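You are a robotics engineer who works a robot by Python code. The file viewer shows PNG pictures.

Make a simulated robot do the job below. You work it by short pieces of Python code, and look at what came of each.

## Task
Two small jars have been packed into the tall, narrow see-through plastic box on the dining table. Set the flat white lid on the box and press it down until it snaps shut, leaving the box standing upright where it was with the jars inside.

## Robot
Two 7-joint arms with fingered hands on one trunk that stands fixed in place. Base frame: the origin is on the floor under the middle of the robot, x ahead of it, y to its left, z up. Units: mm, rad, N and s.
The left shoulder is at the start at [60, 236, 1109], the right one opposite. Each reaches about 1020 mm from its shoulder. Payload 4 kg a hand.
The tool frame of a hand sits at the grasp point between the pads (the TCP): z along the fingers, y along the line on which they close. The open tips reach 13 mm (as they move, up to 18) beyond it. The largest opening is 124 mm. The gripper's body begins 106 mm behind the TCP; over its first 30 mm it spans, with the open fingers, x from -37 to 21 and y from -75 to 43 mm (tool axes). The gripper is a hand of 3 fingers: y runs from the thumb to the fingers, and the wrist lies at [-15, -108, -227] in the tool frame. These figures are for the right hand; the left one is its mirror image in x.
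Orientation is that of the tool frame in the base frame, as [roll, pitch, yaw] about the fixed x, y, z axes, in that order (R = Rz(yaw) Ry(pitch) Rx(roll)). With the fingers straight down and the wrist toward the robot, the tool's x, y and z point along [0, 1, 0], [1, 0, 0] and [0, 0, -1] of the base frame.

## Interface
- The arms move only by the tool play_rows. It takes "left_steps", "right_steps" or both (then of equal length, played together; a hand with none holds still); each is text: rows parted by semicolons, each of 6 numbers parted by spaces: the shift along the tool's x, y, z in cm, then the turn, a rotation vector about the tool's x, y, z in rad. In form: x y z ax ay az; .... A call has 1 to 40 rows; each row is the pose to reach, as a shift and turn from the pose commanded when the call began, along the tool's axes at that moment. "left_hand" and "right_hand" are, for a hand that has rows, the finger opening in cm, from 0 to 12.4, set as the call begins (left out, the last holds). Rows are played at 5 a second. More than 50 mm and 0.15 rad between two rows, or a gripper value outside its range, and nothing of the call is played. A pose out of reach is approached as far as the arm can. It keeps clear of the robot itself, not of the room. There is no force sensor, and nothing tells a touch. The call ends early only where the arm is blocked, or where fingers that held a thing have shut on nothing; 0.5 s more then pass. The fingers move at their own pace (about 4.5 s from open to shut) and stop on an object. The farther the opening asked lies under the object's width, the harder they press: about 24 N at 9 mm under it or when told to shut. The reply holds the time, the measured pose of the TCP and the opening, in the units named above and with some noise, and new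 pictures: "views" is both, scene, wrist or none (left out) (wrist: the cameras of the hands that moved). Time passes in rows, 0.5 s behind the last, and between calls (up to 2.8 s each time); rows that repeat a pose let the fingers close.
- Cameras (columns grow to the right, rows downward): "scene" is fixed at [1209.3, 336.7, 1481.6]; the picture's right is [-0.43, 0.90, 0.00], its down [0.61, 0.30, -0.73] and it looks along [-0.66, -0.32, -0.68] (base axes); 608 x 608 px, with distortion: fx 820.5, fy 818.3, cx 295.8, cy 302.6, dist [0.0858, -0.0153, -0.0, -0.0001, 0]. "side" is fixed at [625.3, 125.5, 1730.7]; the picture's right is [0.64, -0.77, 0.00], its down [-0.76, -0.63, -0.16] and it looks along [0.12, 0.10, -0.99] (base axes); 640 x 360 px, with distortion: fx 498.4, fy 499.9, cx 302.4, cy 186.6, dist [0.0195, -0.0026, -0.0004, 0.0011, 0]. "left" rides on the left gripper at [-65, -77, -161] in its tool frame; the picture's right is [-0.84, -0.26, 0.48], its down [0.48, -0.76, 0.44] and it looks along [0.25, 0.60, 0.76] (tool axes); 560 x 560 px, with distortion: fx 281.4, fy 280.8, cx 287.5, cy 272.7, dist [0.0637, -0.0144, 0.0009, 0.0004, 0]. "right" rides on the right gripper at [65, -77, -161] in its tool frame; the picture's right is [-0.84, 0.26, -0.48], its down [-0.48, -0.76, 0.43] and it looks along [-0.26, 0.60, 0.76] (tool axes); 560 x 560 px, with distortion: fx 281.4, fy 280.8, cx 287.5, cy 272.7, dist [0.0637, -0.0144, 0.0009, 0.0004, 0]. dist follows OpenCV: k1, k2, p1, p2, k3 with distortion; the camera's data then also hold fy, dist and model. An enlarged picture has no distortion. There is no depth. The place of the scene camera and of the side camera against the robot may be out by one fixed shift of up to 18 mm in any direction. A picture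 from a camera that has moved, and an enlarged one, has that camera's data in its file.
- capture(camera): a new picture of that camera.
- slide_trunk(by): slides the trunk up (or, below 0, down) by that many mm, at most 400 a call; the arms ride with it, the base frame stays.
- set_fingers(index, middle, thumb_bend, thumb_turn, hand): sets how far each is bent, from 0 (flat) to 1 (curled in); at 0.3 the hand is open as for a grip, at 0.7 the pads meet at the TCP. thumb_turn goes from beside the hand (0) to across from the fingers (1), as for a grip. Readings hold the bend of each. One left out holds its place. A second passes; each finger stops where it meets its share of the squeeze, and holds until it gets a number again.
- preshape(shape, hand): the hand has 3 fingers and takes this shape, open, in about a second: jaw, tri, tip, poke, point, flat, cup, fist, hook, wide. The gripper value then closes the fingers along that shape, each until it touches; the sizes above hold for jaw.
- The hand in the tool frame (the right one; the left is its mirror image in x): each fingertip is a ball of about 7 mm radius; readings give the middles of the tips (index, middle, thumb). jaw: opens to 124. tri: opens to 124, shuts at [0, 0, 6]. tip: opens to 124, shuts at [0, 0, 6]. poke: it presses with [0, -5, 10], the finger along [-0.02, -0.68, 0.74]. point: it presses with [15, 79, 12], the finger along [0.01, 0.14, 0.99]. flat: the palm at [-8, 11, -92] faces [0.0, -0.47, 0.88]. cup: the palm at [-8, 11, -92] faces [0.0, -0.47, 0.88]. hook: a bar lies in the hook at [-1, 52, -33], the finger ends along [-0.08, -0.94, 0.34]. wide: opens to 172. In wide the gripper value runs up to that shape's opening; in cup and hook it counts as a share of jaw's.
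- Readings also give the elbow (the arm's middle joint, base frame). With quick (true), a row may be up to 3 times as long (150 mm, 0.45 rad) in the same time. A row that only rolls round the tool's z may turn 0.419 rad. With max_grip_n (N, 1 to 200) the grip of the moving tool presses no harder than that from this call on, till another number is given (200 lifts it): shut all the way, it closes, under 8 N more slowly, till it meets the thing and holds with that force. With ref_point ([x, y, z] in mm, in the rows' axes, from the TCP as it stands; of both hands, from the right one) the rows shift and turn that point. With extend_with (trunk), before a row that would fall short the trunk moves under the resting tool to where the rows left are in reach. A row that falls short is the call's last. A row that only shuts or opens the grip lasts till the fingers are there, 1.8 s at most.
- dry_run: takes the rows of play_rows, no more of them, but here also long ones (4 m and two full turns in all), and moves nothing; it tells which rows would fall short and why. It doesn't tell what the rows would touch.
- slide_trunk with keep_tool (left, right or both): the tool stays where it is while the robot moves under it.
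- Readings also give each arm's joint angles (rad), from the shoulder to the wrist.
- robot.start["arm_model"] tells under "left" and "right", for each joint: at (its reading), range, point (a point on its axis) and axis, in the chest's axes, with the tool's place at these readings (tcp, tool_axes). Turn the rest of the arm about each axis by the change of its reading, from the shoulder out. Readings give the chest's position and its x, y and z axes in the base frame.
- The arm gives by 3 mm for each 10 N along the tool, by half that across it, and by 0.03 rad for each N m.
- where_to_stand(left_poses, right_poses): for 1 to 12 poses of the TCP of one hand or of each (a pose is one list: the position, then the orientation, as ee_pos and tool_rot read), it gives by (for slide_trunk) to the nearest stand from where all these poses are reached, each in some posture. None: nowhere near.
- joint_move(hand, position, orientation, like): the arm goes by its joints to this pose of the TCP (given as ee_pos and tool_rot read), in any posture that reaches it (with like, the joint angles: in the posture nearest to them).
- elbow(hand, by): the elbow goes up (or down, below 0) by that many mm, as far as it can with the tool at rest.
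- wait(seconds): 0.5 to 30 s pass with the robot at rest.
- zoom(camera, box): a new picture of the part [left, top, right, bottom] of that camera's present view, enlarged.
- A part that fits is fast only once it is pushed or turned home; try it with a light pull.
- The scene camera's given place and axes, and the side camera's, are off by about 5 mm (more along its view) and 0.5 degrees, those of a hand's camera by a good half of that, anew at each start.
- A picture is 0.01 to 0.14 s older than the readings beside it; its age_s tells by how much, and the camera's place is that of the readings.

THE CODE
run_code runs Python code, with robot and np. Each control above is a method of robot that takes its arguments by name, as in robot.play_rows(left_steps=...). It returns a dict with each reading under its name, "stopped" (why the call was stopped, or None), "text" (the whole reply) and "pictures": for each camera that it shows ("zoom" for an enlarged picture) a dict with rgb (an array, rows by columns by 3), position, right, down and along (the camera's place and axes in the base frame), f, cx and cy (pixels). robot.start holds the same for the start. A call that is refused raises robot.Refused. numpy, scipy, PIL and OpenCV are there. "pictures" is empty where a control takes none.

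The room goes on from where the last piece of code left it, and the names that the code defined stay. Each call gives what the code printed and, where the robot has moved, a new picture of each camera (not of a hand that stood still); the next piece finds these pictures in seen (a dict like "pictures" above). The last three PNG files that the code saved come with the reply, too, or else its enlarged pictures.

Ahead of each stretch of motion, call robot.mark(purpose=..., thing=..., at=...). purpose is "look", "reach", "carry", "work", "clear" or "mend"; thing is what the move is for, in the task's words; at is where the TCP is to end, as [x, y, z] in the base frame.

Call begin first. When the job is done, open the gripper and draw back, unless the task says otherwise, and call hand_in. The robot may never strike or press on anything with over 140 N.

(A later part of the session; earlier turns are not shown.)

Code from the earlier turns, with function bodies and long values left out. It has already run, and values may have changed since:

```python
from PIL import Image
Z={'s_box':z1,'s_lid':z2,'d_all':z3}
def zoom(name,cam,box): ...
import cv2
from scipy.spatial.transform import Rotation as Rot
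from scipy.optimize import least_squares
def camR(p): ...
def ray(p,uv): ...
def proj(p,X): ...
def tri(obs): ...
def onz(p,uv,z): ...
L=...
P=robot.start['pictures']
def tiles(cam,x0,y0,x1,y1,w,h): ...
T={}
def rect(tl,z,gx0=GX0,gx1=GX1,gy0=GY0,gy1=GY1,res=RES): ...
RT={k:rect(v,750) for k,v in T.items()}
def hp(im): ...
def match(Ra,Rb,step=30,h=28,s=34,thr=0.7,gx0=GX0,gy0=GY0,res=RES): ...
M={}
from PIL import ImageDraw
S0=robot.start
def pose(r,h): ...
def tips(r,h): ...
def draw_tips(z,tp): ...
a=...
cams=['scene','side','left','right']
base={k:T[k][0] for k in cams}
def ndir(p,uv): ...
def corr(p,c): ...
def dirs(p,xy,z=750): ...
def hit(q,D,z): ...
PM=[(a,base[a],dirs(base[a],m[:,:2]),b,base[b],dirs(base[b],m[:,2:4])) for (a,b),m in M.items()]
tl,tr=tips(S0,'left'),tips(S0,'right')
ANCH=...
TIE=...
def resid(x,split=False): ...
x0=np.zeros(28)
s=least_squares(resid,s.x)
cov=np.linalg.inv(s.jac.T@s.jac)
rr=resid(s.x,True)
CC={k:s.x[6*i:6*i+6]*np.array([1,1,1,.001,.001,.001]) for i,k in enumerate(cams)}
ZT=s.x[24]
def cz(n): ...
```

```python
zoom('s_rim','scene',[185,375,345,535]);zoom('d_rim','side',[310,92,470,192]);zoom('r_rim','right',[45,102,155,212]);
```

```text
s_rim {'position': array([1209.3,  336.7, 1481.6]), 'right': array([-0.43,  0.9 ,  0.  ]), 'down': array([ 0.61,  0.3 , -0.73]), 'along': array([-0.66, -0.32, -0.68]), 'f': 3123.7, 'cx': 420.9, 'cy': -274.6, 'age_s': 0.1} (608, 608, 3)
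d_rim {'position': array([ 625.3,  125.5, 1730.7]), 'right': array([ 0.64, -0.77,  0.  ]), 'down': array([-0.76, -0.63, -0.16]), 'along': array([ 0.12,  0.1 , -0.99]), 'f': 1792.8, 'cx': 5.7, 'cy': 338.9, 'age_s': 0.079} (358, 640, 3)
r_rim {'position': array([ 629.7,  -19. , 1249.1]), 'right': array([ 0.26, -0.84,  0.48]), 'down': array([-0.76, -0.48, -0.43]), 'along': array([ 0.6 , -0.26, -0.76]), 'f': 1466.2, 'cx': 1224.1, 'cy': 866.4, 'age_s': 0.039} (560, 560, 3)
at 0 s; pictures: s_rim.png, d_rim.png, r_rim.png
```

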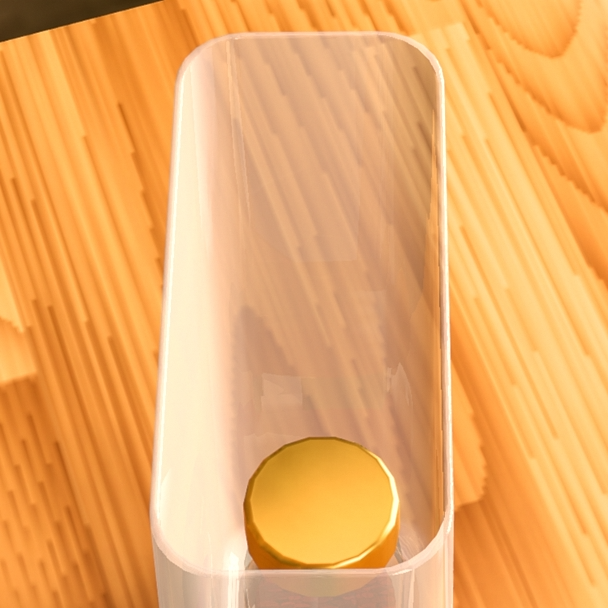

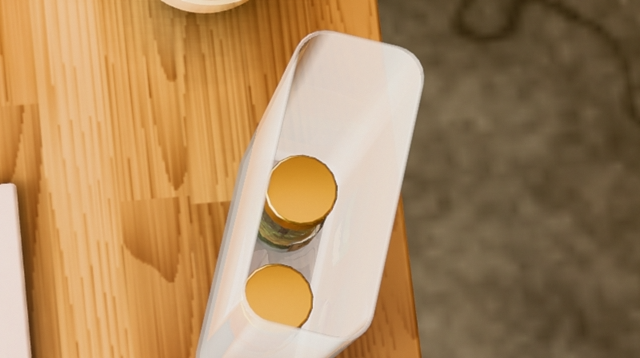

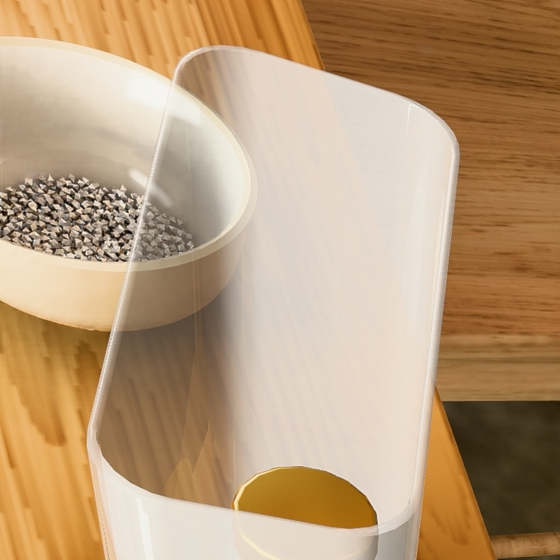

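```python
RIM={'s_rim':[(260,32),(310,31),(370,31),(174,120),(167,250),(160,370),(152,480),(445,120),(448,250),(451,370),(454,480),(260,576),(320,575),(370,575),(196,47),(428,47)],
'd_rim':[(345,34),(380,41),(418,110),(400,195),(381,280),(418,58),(304,39),(290,332)],
'r_rim':[(260,51),(320,69),(390,92),(455,200),(443,310),(430,420),(166,105),(135,240),(100,375),(200,510),(300,528),(192,51),(446,122)],
'l_box':[(220,50),(300,61),(400,75),(125,72),(95,108),(120,156),(160,164),(160,46),(452,86)]}
def sdf(xy,c):
    cx,cy,th,a,b,r=c
    d=(xy-[cx,cy])@np.array([[np.cos(th),-np.sin(th)],[np.sin(th),np.cos(th)]])
    q=np.abs(d)-[a-r,b-r]
    return np.linalg.norm(np.maximum(q,0),axis=1)+np.minimum(q.max(1),0)-r
def rimres(x):
    return np.concatenate([sdf(np.array([onz(cz(n),uv,x[6])[:2] for uv in v]),x[:6]) for n,v in RIM.items()])
sr=least_squares(rimres,[875,138,0.46,72,32,12,950],loss='soft_l1')
BOX=sr.x.copy();print(BOX,np.degrees(BOX[2]),rimres(BOX))
def rrect(c,z,n=8):
    cx,cy,th,a,b,r=c;pts=[]
    for k,(sx,sy) in enumerate([(1,1),(-1,1),(-1,-1),(1,-1)]):
        for t in np.linspace(k*np.pi/2,(k+1)*np.pi/2,n): pts.append([sx*(a-r)+r*np.cos(t),sy*(b-r)+r*np.sin(t)])
    pts=np.array(pts)@np.array([[np.cos(th),np.sin(th)],[-np.sin(th),np.cos(th)]])+[cx,cy]
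    return np.c_[pts,np.full(len(pts),z)]
def overlay(p,curves,col=(255,0,0)):
    im=p['rgb'].copy()
    for c in curves: cv2.polylines(im,[np.round(proj(p,c)*16).astype(np.int32)],True,col,1,cv2.LINE_AA,4)
    return im
cur=[rrect(BOX[:6],BOX[6]),rrect(BOX[:6],ZT)]
Image.fromarray(np.hstack([overlay(cz('r_box'),cur),overlay(cz('l_box'),cur)])).save('a.png')
Image.fromarray(overlay(cz('s_rim'),cur)).save('b.png')
# lid silhouettes
def lid_contour(p,seed):
    hsv=cv2.cvtColor(p['rgb'],cv2.COLOR_RGB2HSV);b=p['rgb'].astype(float)
    m=((b[...,2]/(b[...,0]+1))>0.62).astype(np.uint8)
    return m
LIDP={'s_lid1':[(30,260),(80,356),(130,457),(220,484),(350,441),(480,395),(370,35),(440,160),(520,302)],
's_lid2':[(150,173),(270,138),(400,99),(120,277),(190,419),(260,560),(480,152),(540,259),(590,347)],
'l_lid1':[(50,142),(250,173),(450,204),(483,275),(460,350),(436,430),(50,392),(200,425),(380,466)],
'l_lid':[(108,183),(95,220),(79,262),(150,157),(100,298)],
'd_all':[(150,148),(190,144.5),(212,170),(218,240),(223,300),(131,180),(135.5,245),(140,305),(165,326),(205,323)]}
def slabres(x,LP,getp):
    cx,cy,th,a,b,zc,hh,r=x
    Rm=Rot.from_euler('z',th).as_matrix();out=[]
    for n,v in LP.items():
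        for uv in v:
            o,d=ray(getp(n),uv);t0=(zc-o[2])/d[2]
            Pn=(o+np.outer(t0+np.linspace(-15,15,301),d)-[cx,cy,zc])@Rm
            q=np.abs(Pn)-[a-r,b-r,hh-r]
            out.append((np.linalg.norm(np.maximum(q,0),axis=1)+np.minimum(q.max(1),0)-r).min())
    return np.array(out)
for r in (2,3):
    sl=least_squares(lambda x:slabres(np.r_[x,r],LIDP,cz),[744,251,.785,73,33,754,4],diff_step=1e-5)
    print(sl.x,np.degrees(sl.x[2]),sl.fun.std())
LID=sl.x.copy()
```

```text
[872.69 138.72   0.46  69.86  29.85  14.52 950.47] 26.256455876013476 [-0.15  0.05 -0.08 -0.21 -0.46 -0.56 -0.33  0.27  0.4   0.56  0.74 -0.11
 -0.23 -0.14 -0.09  0.25 -0.01  0.58  0.17  0.46  0.32  0.41 -0.32  0.81
  0.28  0.56  0.18  0.39  0.61  0.61 -0.13 -0.49 -0.17 -0.26 -0.28 -0.25
  0.36 -0.51 -0.32 -0.21 -0.53 -0.61 -0.23 -0.55 -0.38 -0.05]
[744.32 251.03   0.79  73.14  33.15 752.95   3.07] 45.13352490476827 0.2409847844719849
[744.32 251.04   0.79  73.16  33.16 752.92   3.82] 45.13361756457436 0.23954039936841043
at 0 s; pictures: a.png, b.png
```

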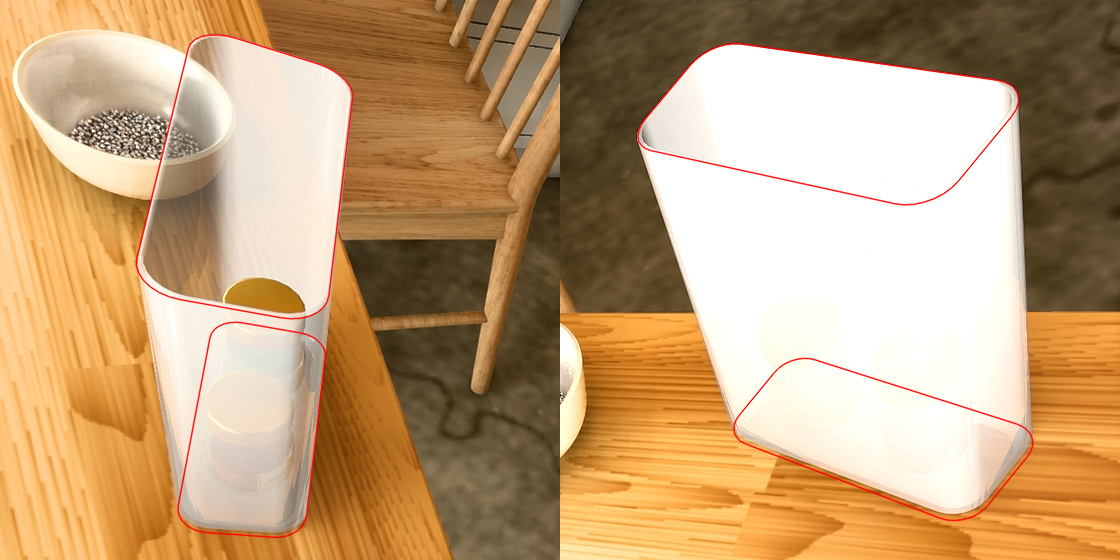

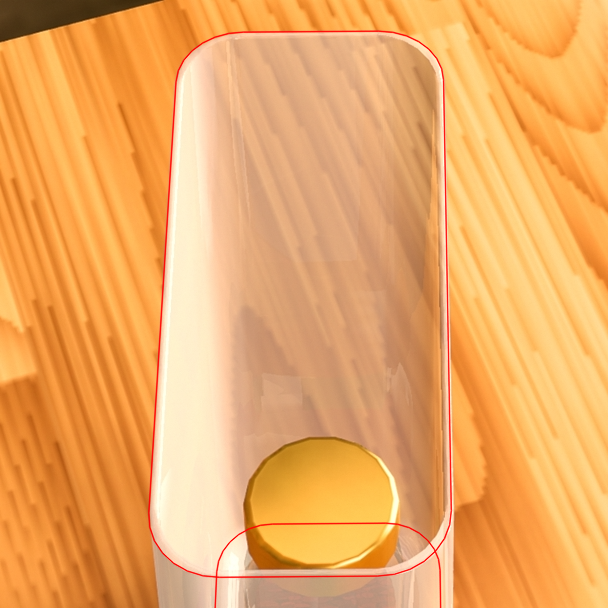

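```python
def Rdown(yaw): return Rot.from_euler('xyz',[np.pi,0,yaw]).as_matrix()
CMD={'p':np.array(S0['left_ee_pos'],float),'R':Rdown(np.pi/2)}
def rows_txt(poses):
    out=[]
    for p,R in poses:
        d=CMD['R'].T@(p-CMD['p'])/10;w=Rot.from_matrix(CMD['R'].T@R).as_rotvec()
        out.append(' '.join(f'{v:.4f}' for v in np.r_[d,w]))
    return '; '.join(out)
uL=np.array([np.cos(LID[2]),np.sin(LID[2]),0]);uB=np.array([np.cos(BOX[2]),np.sin(BOX[2]),0])
for off in (0,15,20,25,30,35):
    g=np.array([LID[0],LID[1],767])-off*uL;b=np.array([BOX[0],BOX[1],968])-off*uB
    ps=[(g+[0,0,40],Rdown(LID[2])),(g,Rdown(LID[2])),(g+[0,0,220],Rdown(LID[2])),(b+[0,0,30],Rdown(BOX[2])),(b,Rdown(BOX[2]))]
    print(off,robot.dry_run(left_steps=rows_txt(ps))['text'])
```

```text
0 left hand would fall short: row 4, 5 (row 4: the arm is stretched; short by 17.0 mm and 0.035 rad; no clear posture reaches the last pose from here; it does with the tool turned by [0.227, -0.471, 0.0] rad about the base axes; with extend_with the robot looks for a place from which the rows are in reach)
left fingertips at the last pose, as now bent (base frame): [[897.0, 72.0, 964.0], [912.0, 80.0, 964.0], [843.0, 199.0, 967.0]]
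15 left hand would fall short: row 4 (row 4: the arm is stretched; short by 3.0 mm and 0.0 rad; another posture of the arm reaches the last pose; with extend_with the robot looks for a place from which the rows are in reach)
left fingertips at the last pose, as now bent (base frame): [[883.0, 65.0, 964.0], [898.0, 73.0, 964.0], [829.0, 193.0, 967.0]]
20 every row is in reach
left fingertips at the last pose, as now bent (base frame): [[879.0, 63.0, 964.0], [894.0, 71.0, 964.0], [825.0, 191.0, 967.0]]
25 every row is in reach
left fingertips at the last pose, as now bent (base frame): [[874.0, 61.0, 964.0], [889.0, 69.0, 964.0], [820.0, 188.0, 967.0]]
30 every row is in reach
left fingertips at the last pose, as now bent (base frame): [[870.0, 59.0, 964.0], [885.0, 66.0, 964.0], [816.0, 186.0, 967.0]]
35 every row is in reach
left fingertips at the last pose, as now bent (base frame): [[865.0, 57.0, 964.0], [880.0, 64.0, 964.0], [811.0, 184.0, 967.0]]
at 0 s; pictures: scene, side
```

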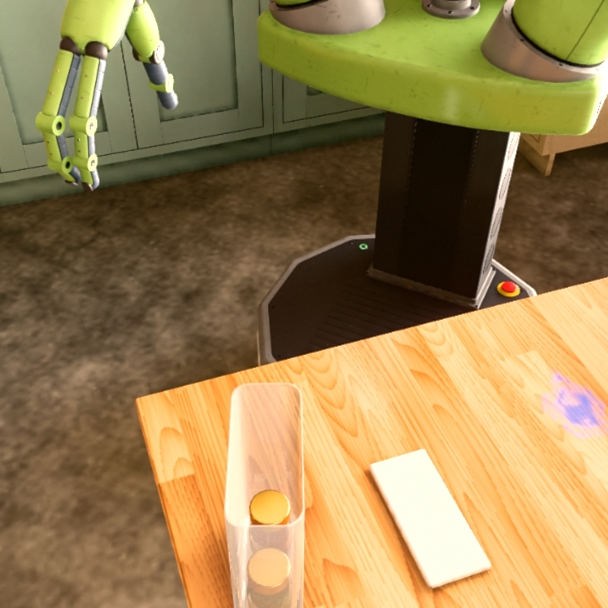

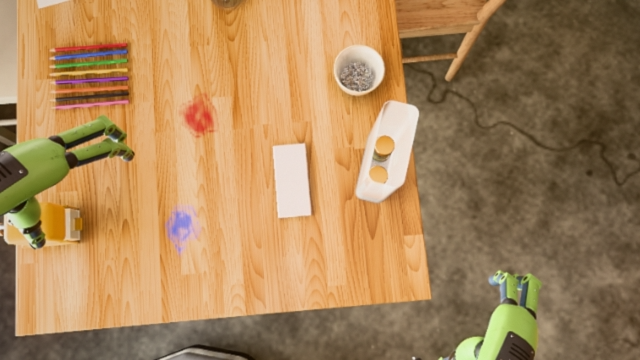

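```python
from scipy.spatial.transform import Slerp
from math import comb
LOG=[]
def ease(n):
    t=np.arange(1,n+1)/n;return t*t*(3-2*t)
def path(ctrl,R1,n,rot_end=1.0,rot_start=0.0):
    pts=np.array([CMD['p']]+[np.array(c,float) for c in ctrl]);k=len(pts)-1
    u=np.linspace(0,1,400);B=sum(comb(k,i)*np.outer((1-u)**(k-i)*u**i,pts[i]) for i in range(k+1))
    s=np.r_[0,np.cumsum(np.linalg.norm(np.diff(B,axis=0),axis=1))];s=s/s[-1] if s[-1]>1e-6 else u
    sl=Slerp([0,1],Rot.from_matrix([CMD['R'],R1]))
    return [(np.array([np.interp(e,s,B[:,j]) for j in range(3)]),sl(float(np.clip((e-rot_start)/(rot_end-rot_start),0,1))).as_matrix()) for e in ease(n)]
def show(r):
    p,R=pose(r,'left')
    print('t',r['time'],'stopped',r['stopped'],'pos',p,'err',p-CMD['p'],'roterr mrad',1000*Rot.from_matrix(R@CMD['R'].T).as_rotvec())
    print('w',r['left_gripper_width'],'bend',r['left_bend'],'tips tool',r['left_fingertips'],'\ntips base',tips(r,'left').round(1).tolist(),'\nq',r['left_joint angles'],'elbow',r['left_elbow'],'chest',r['chest position'],'right',r['right_ee_pos'])
def play(poses,**kw):
    global last
    r=robot.play_rows(left_steps=rows_txt(poses),**kw)
    CMD['p'],CMD['R']=poses[-1][0].copy(),poses[-1][1].copy()
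    last=r;LOG.append(r);show(r)
    if r['stopped']: print(r['text'])
    return r
OFF=27
G=np.array([LID[0],LID[1],767])-OFF*uL
pre=G+[0,0,30]
ps=path([pre+[-20,15,230],pre],Rdown(LID[2]),18,rot_end=0.9)
print(robot.dry_run(left_steps=rows_txt(ps))['text'])
robot.mark(purpose='reach',thing='flat white lid',at=G.round(1).tolist())
r=play(ps,left_hand=8.0)
```

```text
every row is in reach
left fingertips at the last pose, as now bent (base frame): [[769.0, 176.0, 793.0], [781.0, 188.0, 793.0], [677.0, 279.0, 796.0]]
t 5.0 stopped None pos [726.3 231.2 798.9] err [ 1.03 -0.7   1.9 ] roterr mrad [1.12 1.13 1.27]
w 77.8 bend [0.44, 0.44, 0.45, 0.99] tips tool [[-8.8, 46.9, 4.3], [9.1, 47.1, 5.2], [0.1, -46.4, 4.6]] 
tips base [[753.4, 191.9, 794.5], [766.1, 204.5, 793.6], [693.4, 264.0, 794.4]] 
q [0.41, 0.949, 0.358, 1.532, -0.206, 0.29, -0.937] elbow [379.2, 426.6, 1256.2] chest [4.2, 0.9, 1107.8] right [705.2, -83.3, 1087.4]
at 5 s; pictures: scene, left, side
```

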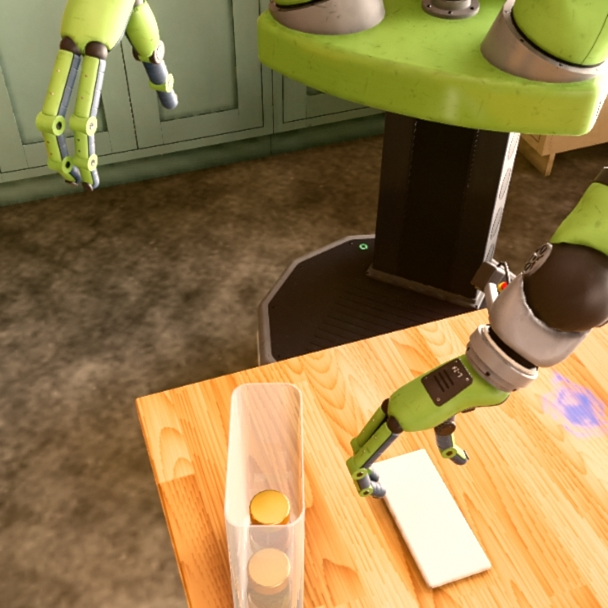

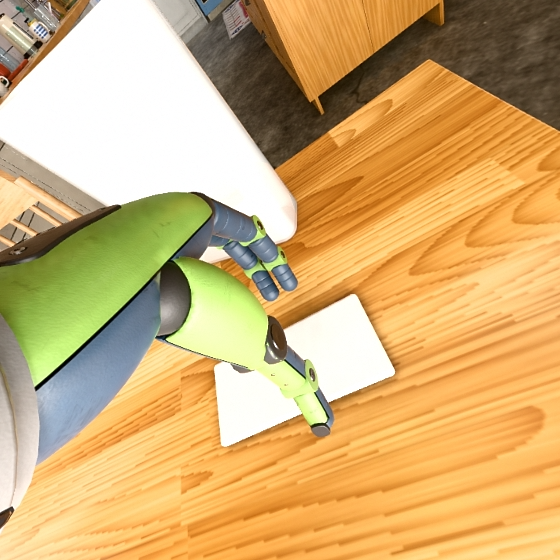

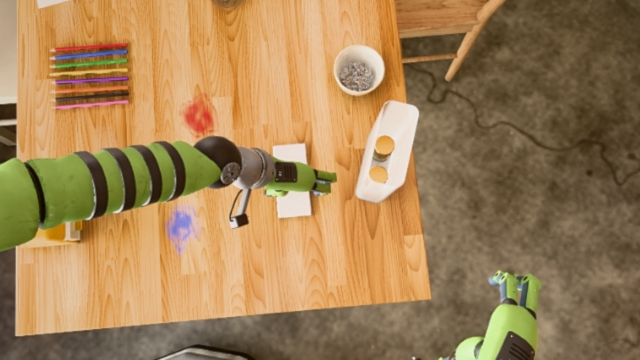

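```python
T['left2']=tiles('left',200,120,560,560,230,230)
print({a:b for a,b in T['left2'][0].items() if a!='rgb'},[t['position'] for t in T['left2']],seen['left']['position'])
RT['left2']=rect(T['left2'],750)
m=match(RT['left'],RT['left2'],step=20);print(len(m),np.median(m[:,2:4]-m[:,:2],0),np.std(m[:,2:4]-m[:,:2],0))
PM.append(('left',base['left'],dirs(base['left'],m[:,:2]),'left',T['left2'][0],dirs(T['left2'][0],m[:,2:4])))
# independent pose of this view against the table map
Wm=hit(corr(base['left'],CC['left']),PM[-1][2],ZT)
s2=least_squares(lambda c:(hit(corr(T['left2'][0],c*[1,1,1,.001,.001,.001]),PM[-1][5],ZT)-Wm)[:,:2].ravel(),np.zeros(6),loss='soft_l1',f_scale=0.3)
print('view2 corr',s2.x,'old',CC['left']*[1,1,1,1e3,1e3,1e3],np.median(np.abs(s2.fun)))
print('pos diff',corr(T['left2'][0],s2.x*[1,1,1,.001,.001,.001])['position']-corr(T['left2'][0],CC['left'])['position'])
zoom('l_pre','left',[200,250,410,460]);zoom('s_pre','scene',[335,400,485,550])
lc=[LID[0],LID[1],LID[2],73.1,33.1,2]
cur=[rrect(lc,757),rrect(lc,749)]
a=cz('l_pre');a['rgb']=overlay(a,cur);Image.fromarray(draw_tips(a,tips(r,'left'))).save('l_pre.png')
a=cz('s_pre');a['rgb']=overlay(a,cur);Image.fromarray(draw_tips(a,tips(r,'left'))).save('s_pre.png')
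```

```text
{'position': array([626.1, 237.8, 959.5]), 'right': array([-0.77, -0.41, -0.48]), 'down': array([-0.2 ,  0.88, -0.43]), 'along': array([ 0.6 , -0.24, -0.76]), 'f': 692.3, 'cx': 214.4, 'cy': 370.4, 'age_s': 0.045} [array([626.1, 237.8, 959.5]), array([626.1, 237.8, 959.5]), array([626.1, 237.8, 959.5]), array([626.1, 237.8, 959.5]), array([626.1, 237.8, 959.5]), array([626.1, 237.8, 959.5])] [626.1 237.8 959.5]
116 [ 5.79 -3.  ] [0.51 0.56]
view2 corr [ 0.49  2.17 -2.44 -4.91 -0.75  1.91] old [-1.83  0.12 -3.52 -5.48  0.14  3.32] 0.08749381836743453
pos diff [-1.55  0.59 -2.83]
l_pre {'position': array([626.1, 237.8, 959.5]), 'right': array([-0.77, -0.41, -0.48]), 'down': array([-0.2 ,  0.88, -0.43]), 'along': array([ 0.6 , -0.24, -0.76]), 'f': 757.3, 'cx': 234.1, 'cy': 64.3, 'age_s': 0.045} (560, 560, 3)
s_pre {'position': array([1209.3,  336.7, 1481.6]), 'right': array([-0.43,  0.9 ,  0.  ]), 'down': array([ 0.61,  0.3 , -0.73]), 'along': array([-0.66, -0.32, -0.68]), 'f': 3342.6, 'cx': -158.6, 'cy': -395.3, 'age_s': 0.074} (608, 608, 3)
[241.3  89.1  24.5] [191.3 118.9  23.9] [320.2 445.8  32.5] 
[146.8 305.   28.4] [174.9 365.5  28.8] [501.9 229.8  27.8]
at 5 s; pictures: l_pre.png, s_pre.png
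```

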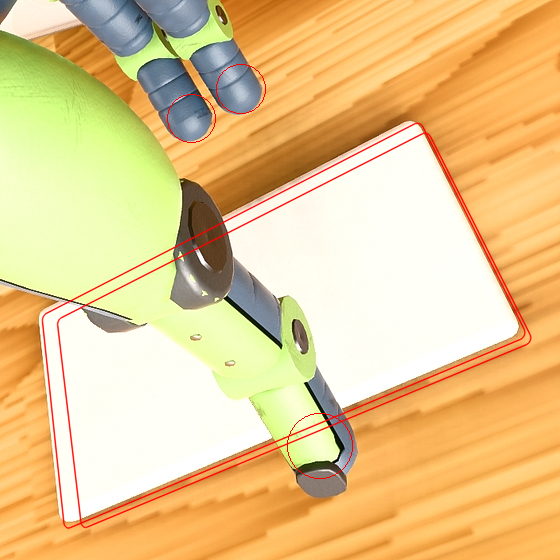

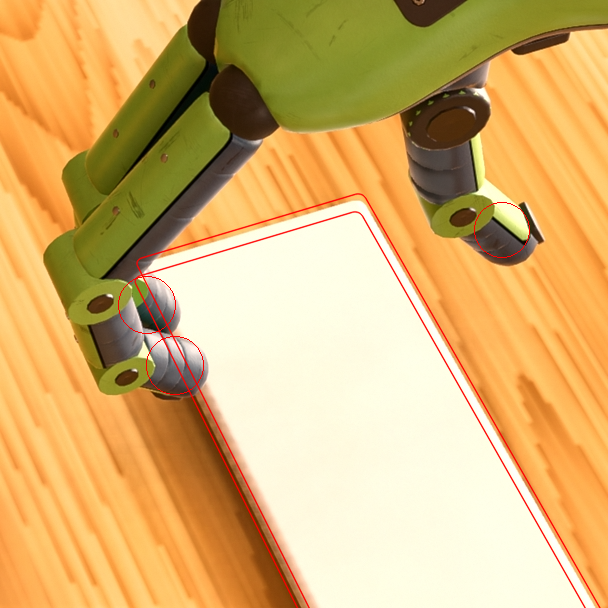

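```python
c2=s2.x*[1,1,1,.001,.001,.001]
lp=corr(Z['l_pre'],c2)
obs=[((238,88),(151,310)),((189,119),(179,371)),((325,452),(509,237))]
tt=[]
for (a,b),X in zip(obs,tips(r,'left')):
    Y,e=tri([(lp,a),(cz('s_pre'),b)]);print(Y,e,Y-X);tt.append(Y)
tt=np.array(tt);vL=np.array([uL[1],-uL[0],0])
print('tips in lid frame',np.c_[(tt-[LID[0],LID[1],0])@uL,(tt-[LID[0],LID[1],0])@vL,tt[:,2]-ZT])
Image.fromarray(overlay(lp,cur)).save('a.png')
zoom('l_edge','left',[320,330,410,420]);zoom('s_fing','scene',[340,435,410,505]);
```

```text
[752.56 192.75 792.  ] [0.1, 0.1] [-0.82  0.84 -2.52]
[765.2  205.37 790.65] [0.0, 0.0] [-0.93  0.89 -2.98]
[691.09 265.66 789.49] [0.1, 0.1] [-2.35  1.69 -4.88]
tips in lid frame [[-35.49  46.96  43.06]
 [-17.63  47.02  41.71]
 [-27.19 -48.04  40.55]]
l_edge {'position': array([626.1, 237.8, 959.5]), 'right': array([-0.77, -0.41, -0.48]), 'down': array([-0.2 ,  0.88, -0.43]), 'along': array([ 0.6 , -0.24, -0.76]), 'f': 1774.3, 'cx': -201.5, 'cy': -355.4, 'age_s': 0.045} (560, 560, 3)
s_fing {'position': array([1209.3,  336.7, 1481.6]), 'right': array([-0.43,  0.9 ,  0.  ]), 'down': array([ 0.61,  0.3 , -0.73]), 'along': array([-0.66, -0.32, -0.68]), 'f': 7147.1, 'cx': -383.1, 'cy': -1151.3, 'age_s': 0.074} (608, 608, 3)
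at 5 s; pictures: a.png, l_edge.png, s_fing.png
```

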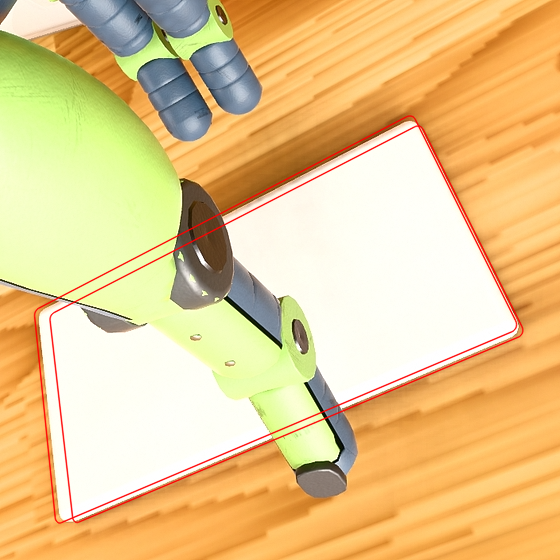

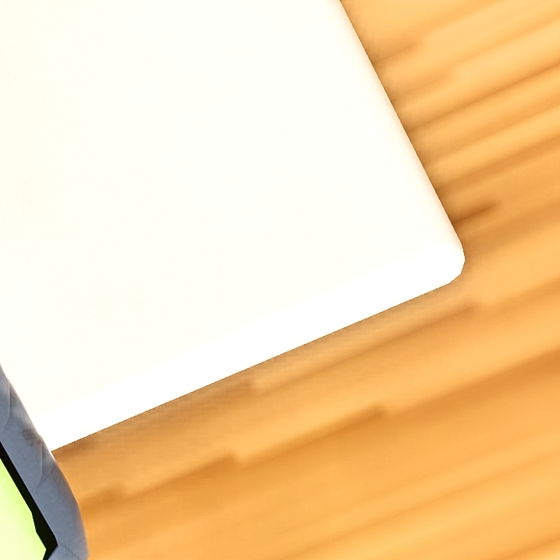

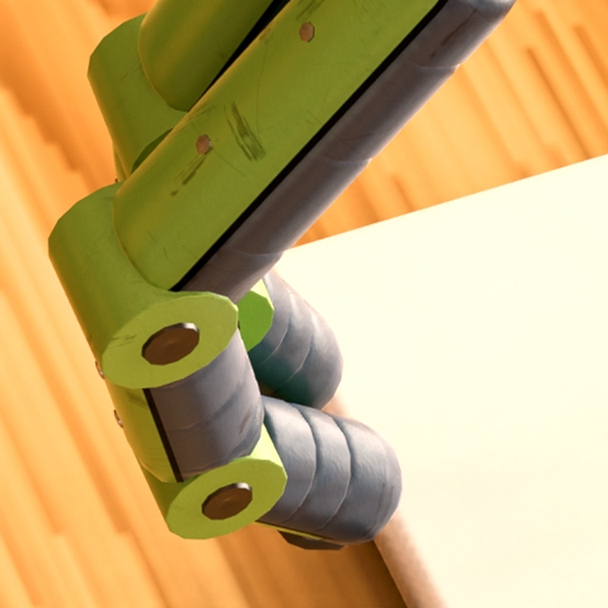

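```python
G=CMD['p']+[0,0,-36.0]
robot.mark(purpose='reach',thing='flat white lid',at=G.round(1).tolist())
r=play(path([G],CMD['R'],6))
def locate_left(tl,c0,ref='left'):
    R2=rect([corr(t,c0) for t in tl],ZT)
    m=match(MAP[ref],R2,step=20,s=14)
    q=corr(tl[0],c0);D=dirs(q,m[:,2:4],ZT);W=np.c_[m[:,:2],np.full(len(m),ZT)]
    s=least_squares(lambda c:(hit(corr(tl[0],c*SC),D,ZT)-W)[:,:2].ravel(),c0/SC,loss='soft_l1',f_scale=0.2)
    print('n',len(m),'corr',s.x,'res',np.median(np.abs(s.fun)))
    return s.x*SC
SC=np.array([1,1,1,.001,.001,.001])
MAP={k:rect([corr(t,CC[k]) for t in T[k]],ZT) for k in cams}
T['left3']=tiles('left',200,120,560,560,230,230)
c3=locate_left(T['left3'],c2)
print('camera moved',corr(T['left3'][0],c3)['position']-corr(T['left2'][0],c2)['position'])
zoom('l_g','left',[220,250,420,450]);zoom('s_g','scene',[335,410,485,560]);
```

```text
t 6.6 stopped None pos [725.7 230.6 762.8] err [ 0.43 -1.3   1.8 ] roterr mrad [1.12 1.13 1.27]
w 77.8 bend [0.44, 0.44, 0.45, 0.99] tips tool [[-8.8, 46.9, 4.3], [9.1, 47.1, 5.2], [0.1, -46.4, 4.6]] 
tips base [[752.8, 191.3, 758.4], [765.5, 203.9, 757.5], [692.8, 263.4, 758.3]] 
q [0.426, 1.016, 0.354, 1.508, -0.22, 0.255, -0.958] elbow [393.0, 422.9, 1229.9] chest [4.2, 0.9, 1107.9] right [705.1, -83.3, 1087.5]
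n 86 corr [-0.52  0.84 -4.25 -4.91 -2.82  3.08] res 0.13724115791075064
camera moved [  0.26  -0.73 -34.36]
l_g {'position': array([626.4, 237.4, 922.7]), 'right': array([-0.77, -0.41, -0.48]), 'down': array([-0.2 ,  0.88, -0.43]), 'along': array([ 0.6 , -0.24, -0.76]), 'f': 796.2, 'cx': 190.2, 'cy': 66.7, 'age_s': 0.046} (560, 560, 3)
s_g {'position': array([1209.3,  336.7, 1481.6]), 'right': array([-0.43,  0.9 ,  0.  ]), 'down': array([ 0.61,  0.3 , -0.73]), 'along': array([-0.66, -0.32, -0.68]), 'f': 3342.6, 'cx': -158.6, 'cy': -435.6, 'age_s': 0.076} (608, 608, 3)
at 7 s; pictures: scene, left, side, l_g.png, s_g.png
```

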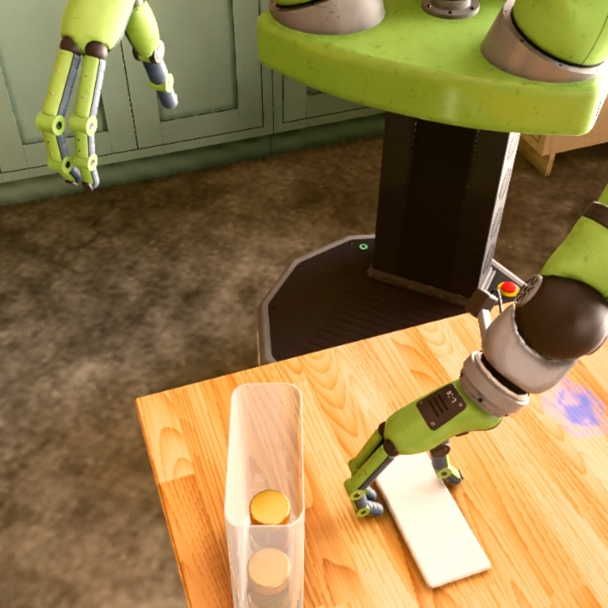

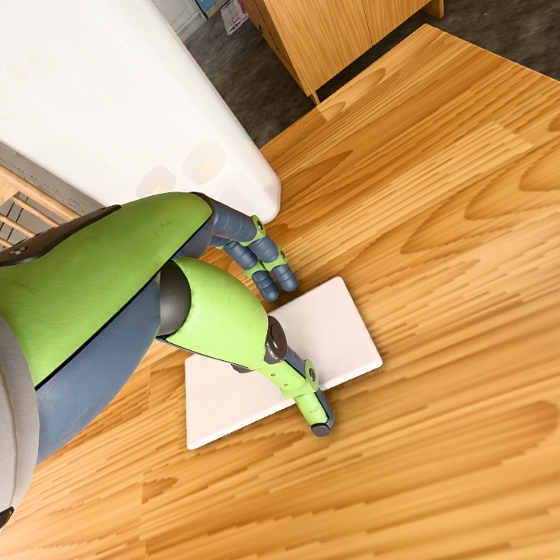

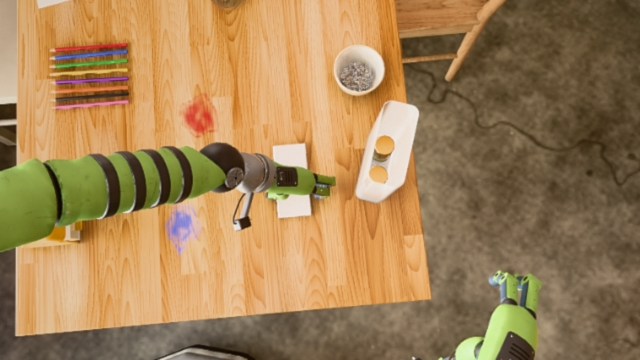

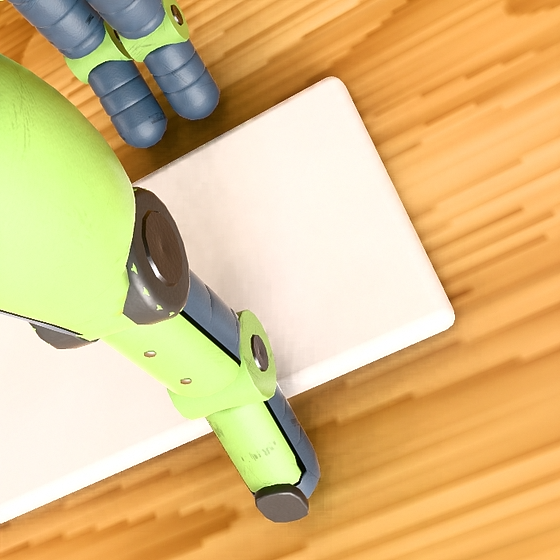

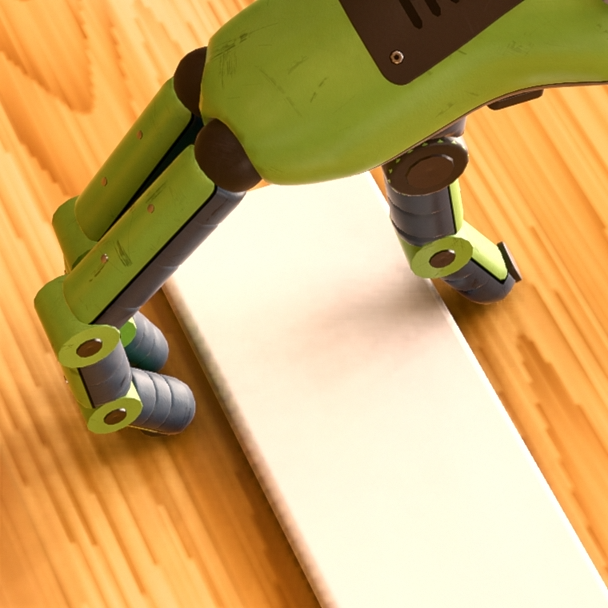

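```python
def onplane(p,uv,X0,n):
    o,d=ray(p,uv);return o+d*((X0-o)@n)/(d@n)
O=np.array([LID[0],LID[1],ZT])
def lf(X): return np.array([(X-O)@uL,(X-O)@vL,X[2]-ZT])
lg=corr(Z['l_g'],c3)
print('IP scene',lf(onplane(cz('s_g'),(442,258),O+(-27+8.5)*uL,uL)),'IP left',lf(onplane(lg,(261,353),O+(-27-8.5)*uL,uL)))
print('MCP scene',lf(onplane(cz('s_g'),(430,169),O+(-27+11)*uL,uL)),'MCP left',lf(onplane(lg,(165,245),O+(-27-11)*uL,uL)))
print('tip scene',lf(onplane(cz('s_g'),(488,276),O+(-27)*uL,uL)),'tip left',lf(onplane(lg,(284,472),O+(-27)*uL,uL)))
for a,b in [((194,94),(141,346)),((141,123),(167,405))]:
    X,e=tri([(lg,a),(cz('s_g'),b)]);print(lf(X),e)
zoom('s_th','scene',[415,430,480,495]);zoom('l_th','left',[265,350,360,445]);zoom('d_th','side',[245,160,352,220]);
```

```text
IP scene [-18.5  -25.49  36.43] IP left [-35.5  -27.24  19.59]
MCP scene [-16.   -14.9   81.29] MCP left [-38.   -14.71  56.92]
tip scene [-27.   -47.13   6.74] tip left [-27.   -46.74   4.97]
[-35.95  46.86   8.8 ] [0.2, 0.2]
[-18.23  47.42   8.31] [0.1, 0.1]
s_th {'position': array([1209.3,  336.7, 1481.6]), 'right': array([-0.43,  0.9 ,  0.  ]), 'down': array([ 0.61,  0.3 , -0.73]), 'along': array([-0.66, -0.32, -0.68]), 'f': 7706.6, 'cx': -1112.1, 'cy': -1192.3, 'age_s': 0.076} (608, 608, 3)
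l_th {'position': array([626.4, 237.4, 922.7]), 'right': array([-0.77, -0.41, -0.48]), 'down': array([-0.2 ,  0.88, -0.43]), 'along': array([ 0.6 , -0.24, -0.76]), 'f': 1671.4, 'cx': 133.1, 'cy': -449.2, 'age_s': 0.046} (560, 560, 3)
d_th {'position': array([ 625.3,  125.5, 1730.7]), 'right': array([ 0.64, -0.77,  0.  ]), 'down': array([-0.76, -0.63, -0.16]), 'along': array([ 0.12,  0.1 , -0.99]), 'f': 2979.8, 'cx': 343.3, 'cy': 158.9, 'age_s': 0.122} (358, 640, 3)
at 7 s; pictures: s_th.png, l_th.png, d_th.png
```

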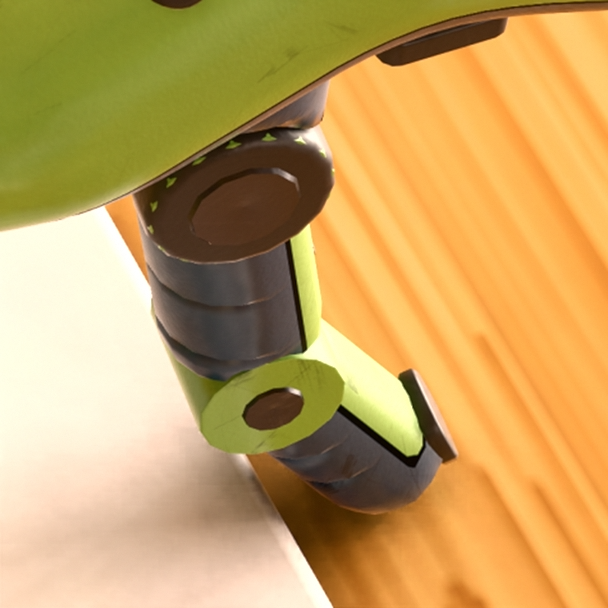

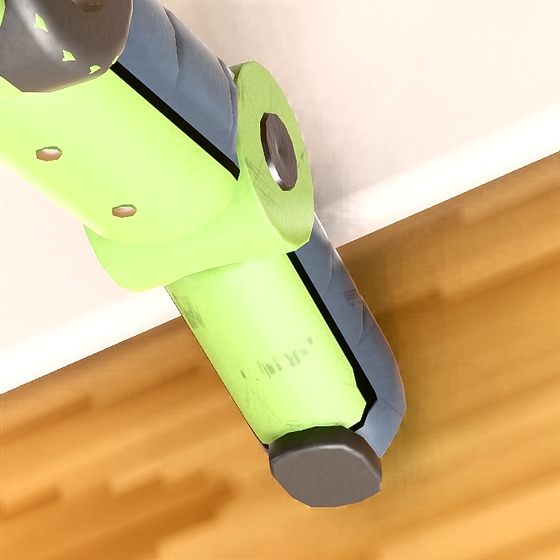

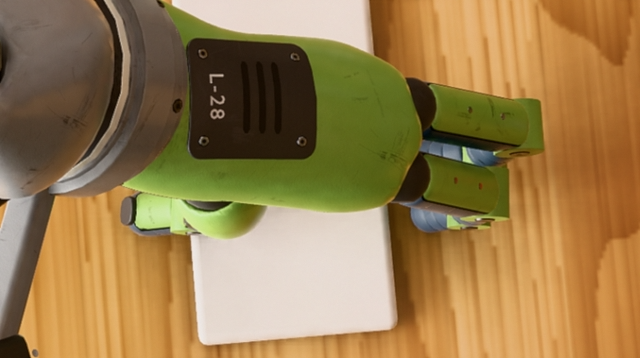

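```python
p0,R0=pose(S0,'right')
X,e=tri([(cz('s_rhand'),(507,125)),(cz('r_t'),(343,112))]);print('IP disc open (right tool)',R0.T@(X-p0),e)
X,e=tri([(cz('s_rhand'),(472,25)),(corr(P['right'],CC['right']),(290,375))]);print('MCP disc open',R0.T@(X-p0),e)
p1,R1=pose(r,'left')
for xx in (-10,-12,-14,-16):
    print(xx,'IP',R1.T@(onplane(cz('l_th'),(279,152),p1+xx*R1[:,0],R1[:,0])-p1),'scene far disc',lf(onplane(cz('s_th'),(273,408),O+(-27+xx+18)*uL,uL)))
for xx in (-18,-20,-22,-24):
    print(xx,'MCP',R1.T@(onplane(cz('l_g'),(165,245),p1+xx*R1[:,0],R1[:,0])-p1))
print('nail',lf(tri([(corr(Z['l_th'],c3),(326,470)),(cz('s_th'),(432,415)),(cz('d_th'),(127,210))])[0]))
```

```text
IP disc open (right tool) [ 10.64 -59.72 -24.48] [0.4, 0.4]
MCP disc open [ 14.43 -44.12 -61.43] [0.4, 0.4]
-10 IP [-10.   -30.07 -16.37] scene far disc [-19.   -25.94  35.33]
-12 IP [-12.   -31.8  -21.77] scene far disc [-21.   -27.42  31.93]
-14 IP [-14.   -33.54 -27.16] scene far disc [-23.   -28.89  28.54]
-16 IP [-16.   -35.27 -32.56] scene far disc [-25.   -30.37  25.15]
-18 MCP [-18.   -24.6  -62.87]
-20 MCP [-20.   -26.86 -67.19]
-22 MCP [-22.   -29.13 -71.52]
-24 MCP [-24.   -31.4  -75.84]
nail [-26.88 -52.99  10.63]
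at 7 s; pictures: none, as the robot has not moved
```

```python
G=CMD['p']+[0,0,-0.8]
robot.mark(purpose='reach',thing='flat white lid',at=G.round(1).tolist())
r=play([(G,CMD['R'])]*5,left_hand=5.0,max_grip_n=12)
zoom('l_g2','left',[220,250,420,450]);zoom('s_g2','scene',[335,410,485,560]);
```

```text
t 8.4 stopped None pos [725.8 230.4 763.1] err [ 0.53 -1.5   2.9 ] roterr mrad [3.24 3.26 0.27]
w 63.2 bend [0.5, 0.49, 0.5, 1.0] tips tool [[-8.8, 38.5, 3.9], [9.1, 39.0, 5.3], [1.2, -38.3, 6.5]] 
tips base [[746.9, 197.0, 759.0], [759.8, 209.4, 757.6], [699.5, 258.3, 756.8]] 
q [0.421, 1.014, 0.351, 1.506, -0.218, 0.257, -0.953] elbow [391.4, 424.2, 1227.5] chest [4.0, 0.8, 1107.9] right [705.1, -83.4, 1087.4]
l_g2 {'position': array([625.7, 237.8, 924.6]), 'right': array([-0.77, -0.41, -0.48]), 'down': array([-0.2 ,  0.88, -0.43]), 'along': array([ 0.6 , -0.24, -0.76]), 'f': 796.2, 'cx': 190.2, 'cy': 66.7, 'age_s': 0.022} (560, 560, 3)
s_g2 {'position': array([1209.3,  336.7, 1481.6]), 'right': array([-0.43,  0.9 ,  0.  ]), 'down': array([ 0.61,  0.3 , -0.73]), 'along': array([-0.66, -0.32, -0.68]), 'f': 3342.6, 'cx': -158.6, 'cy': -435.6, 'age_s': 0.084} (608, 608, 3)
at 8 s; pictures: scene, left, side, l_g2.png, s_g2.png
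```

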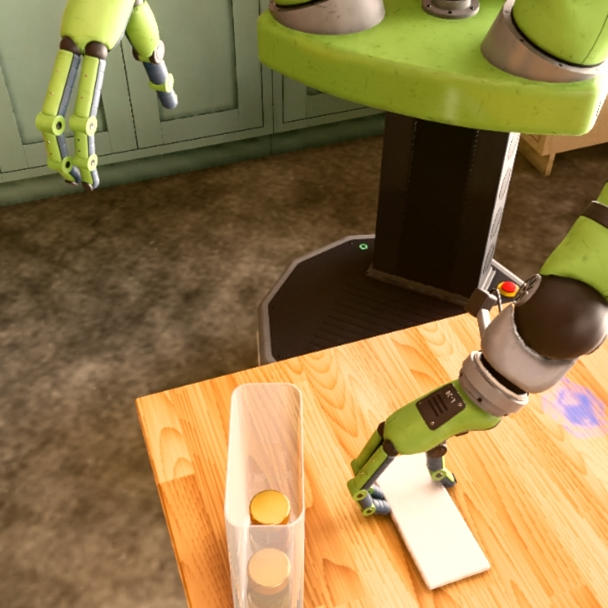

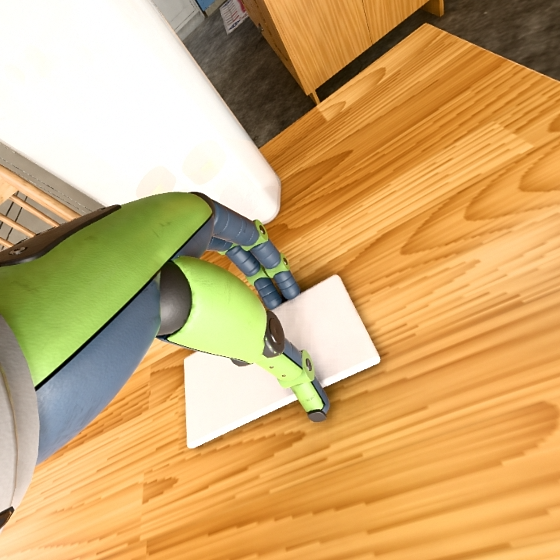

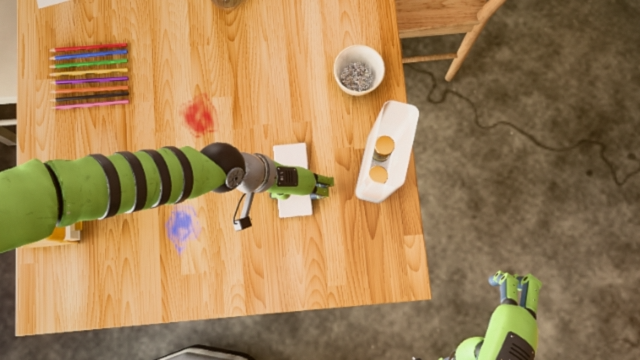

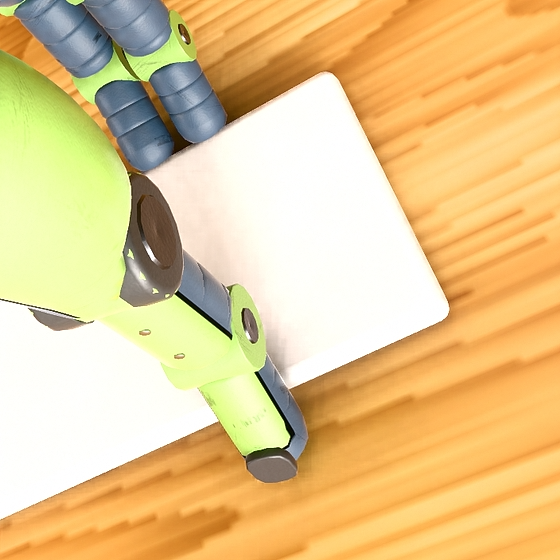

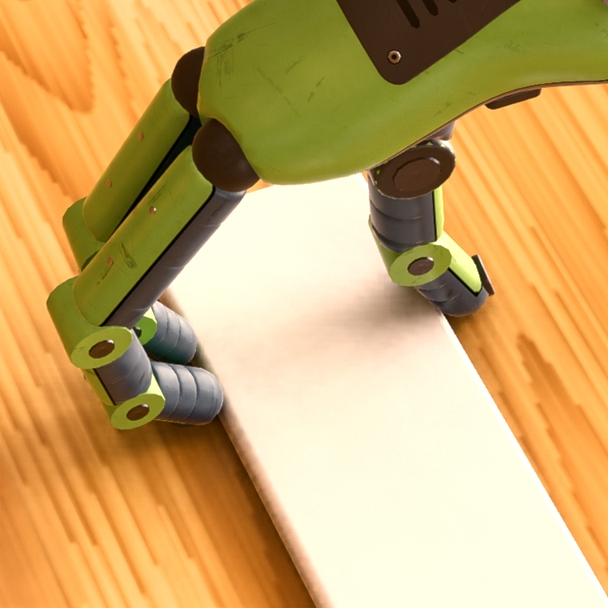

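```python
PL=np.array([BOX[0],BOX[1],963])-OFF*uB
robot.mark(purpose='carry',thing='flat white lid',at=PL.round(1).tolist())
r=play(path([CMD['p']+[0,0,25]],CMD['R'],5))
zoom('l_u','left',[170,240,400,470]);zoom('s_u','scene',[335,410,515,590]);zoom('d_u','side',[215,130,393,230]);
```

```text
t 10.1 stopped None pos [725.2 229.5 787.3] err [-0.07 -2.4   2.1 ] roterr mrad [-0.29  2.54 -0.73]
w 50.1 bend [0.54, 0.54, 0.54, 1.0] tips tool [[-8.0, 32.3, 4.9], [9.2, 32.0, 5.0], [0.4, -32.8, 6.9]] 
tips base [[742.4, 201.0, 782.4], [754.3, 213.4, 782.2], [702.2, 252.9, 780.5]] 
q [0.414, 0.969, 0.356, 1.531, -0.211, 0.274, -0.939] elbow [385.0, 420.6, 1247.9] chest [4.2, 0.9, 1107.8] right [705.2, -83.3, 1087.5]
l_u {'position': array([624.8, 237.3, 947.3]), 'right': array([-0.77, -0.41, -0.48]), 'down': array([-0.2 ,  0.88, -0.43]), 'along': array([ 0.6 , -0.24, -0.76]), 'f': 692.3, 'cx': 286.0, 'cy': 83.6, 'age_s': 0.046} (560, 560, 3)
s_u {'position': array([1209.3,  336.7, 1481.6]), 'right': array([-0.43,  0.9 ,  0.  ]), 'down': array([ 0.61,  0.3 , -0.73]), 'along': array([-0.66, -0.32, -0.68]), 'f': 2789.6, 'cx': -132.1, 'cy': -362.7, 'age_s': 0.076} (608, 608, 3)
d_u {'position': array([ 625.3,  125.5, 1730.7]), 'right': array([ 0.64, -0.77,  0.  ]), 'down': array([-0.76, -0.63, -0.16]), 'along': array([ 0.12,  0.1 , -0.99]), 'f': 1791.3, 'cx': 314.5, 'cy': 202.7, 'age_s': 0.122} (358, 640, 3)
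at 10 s; pictures: scene, left, side, l_u.png, s_u.png, d_u.png
```

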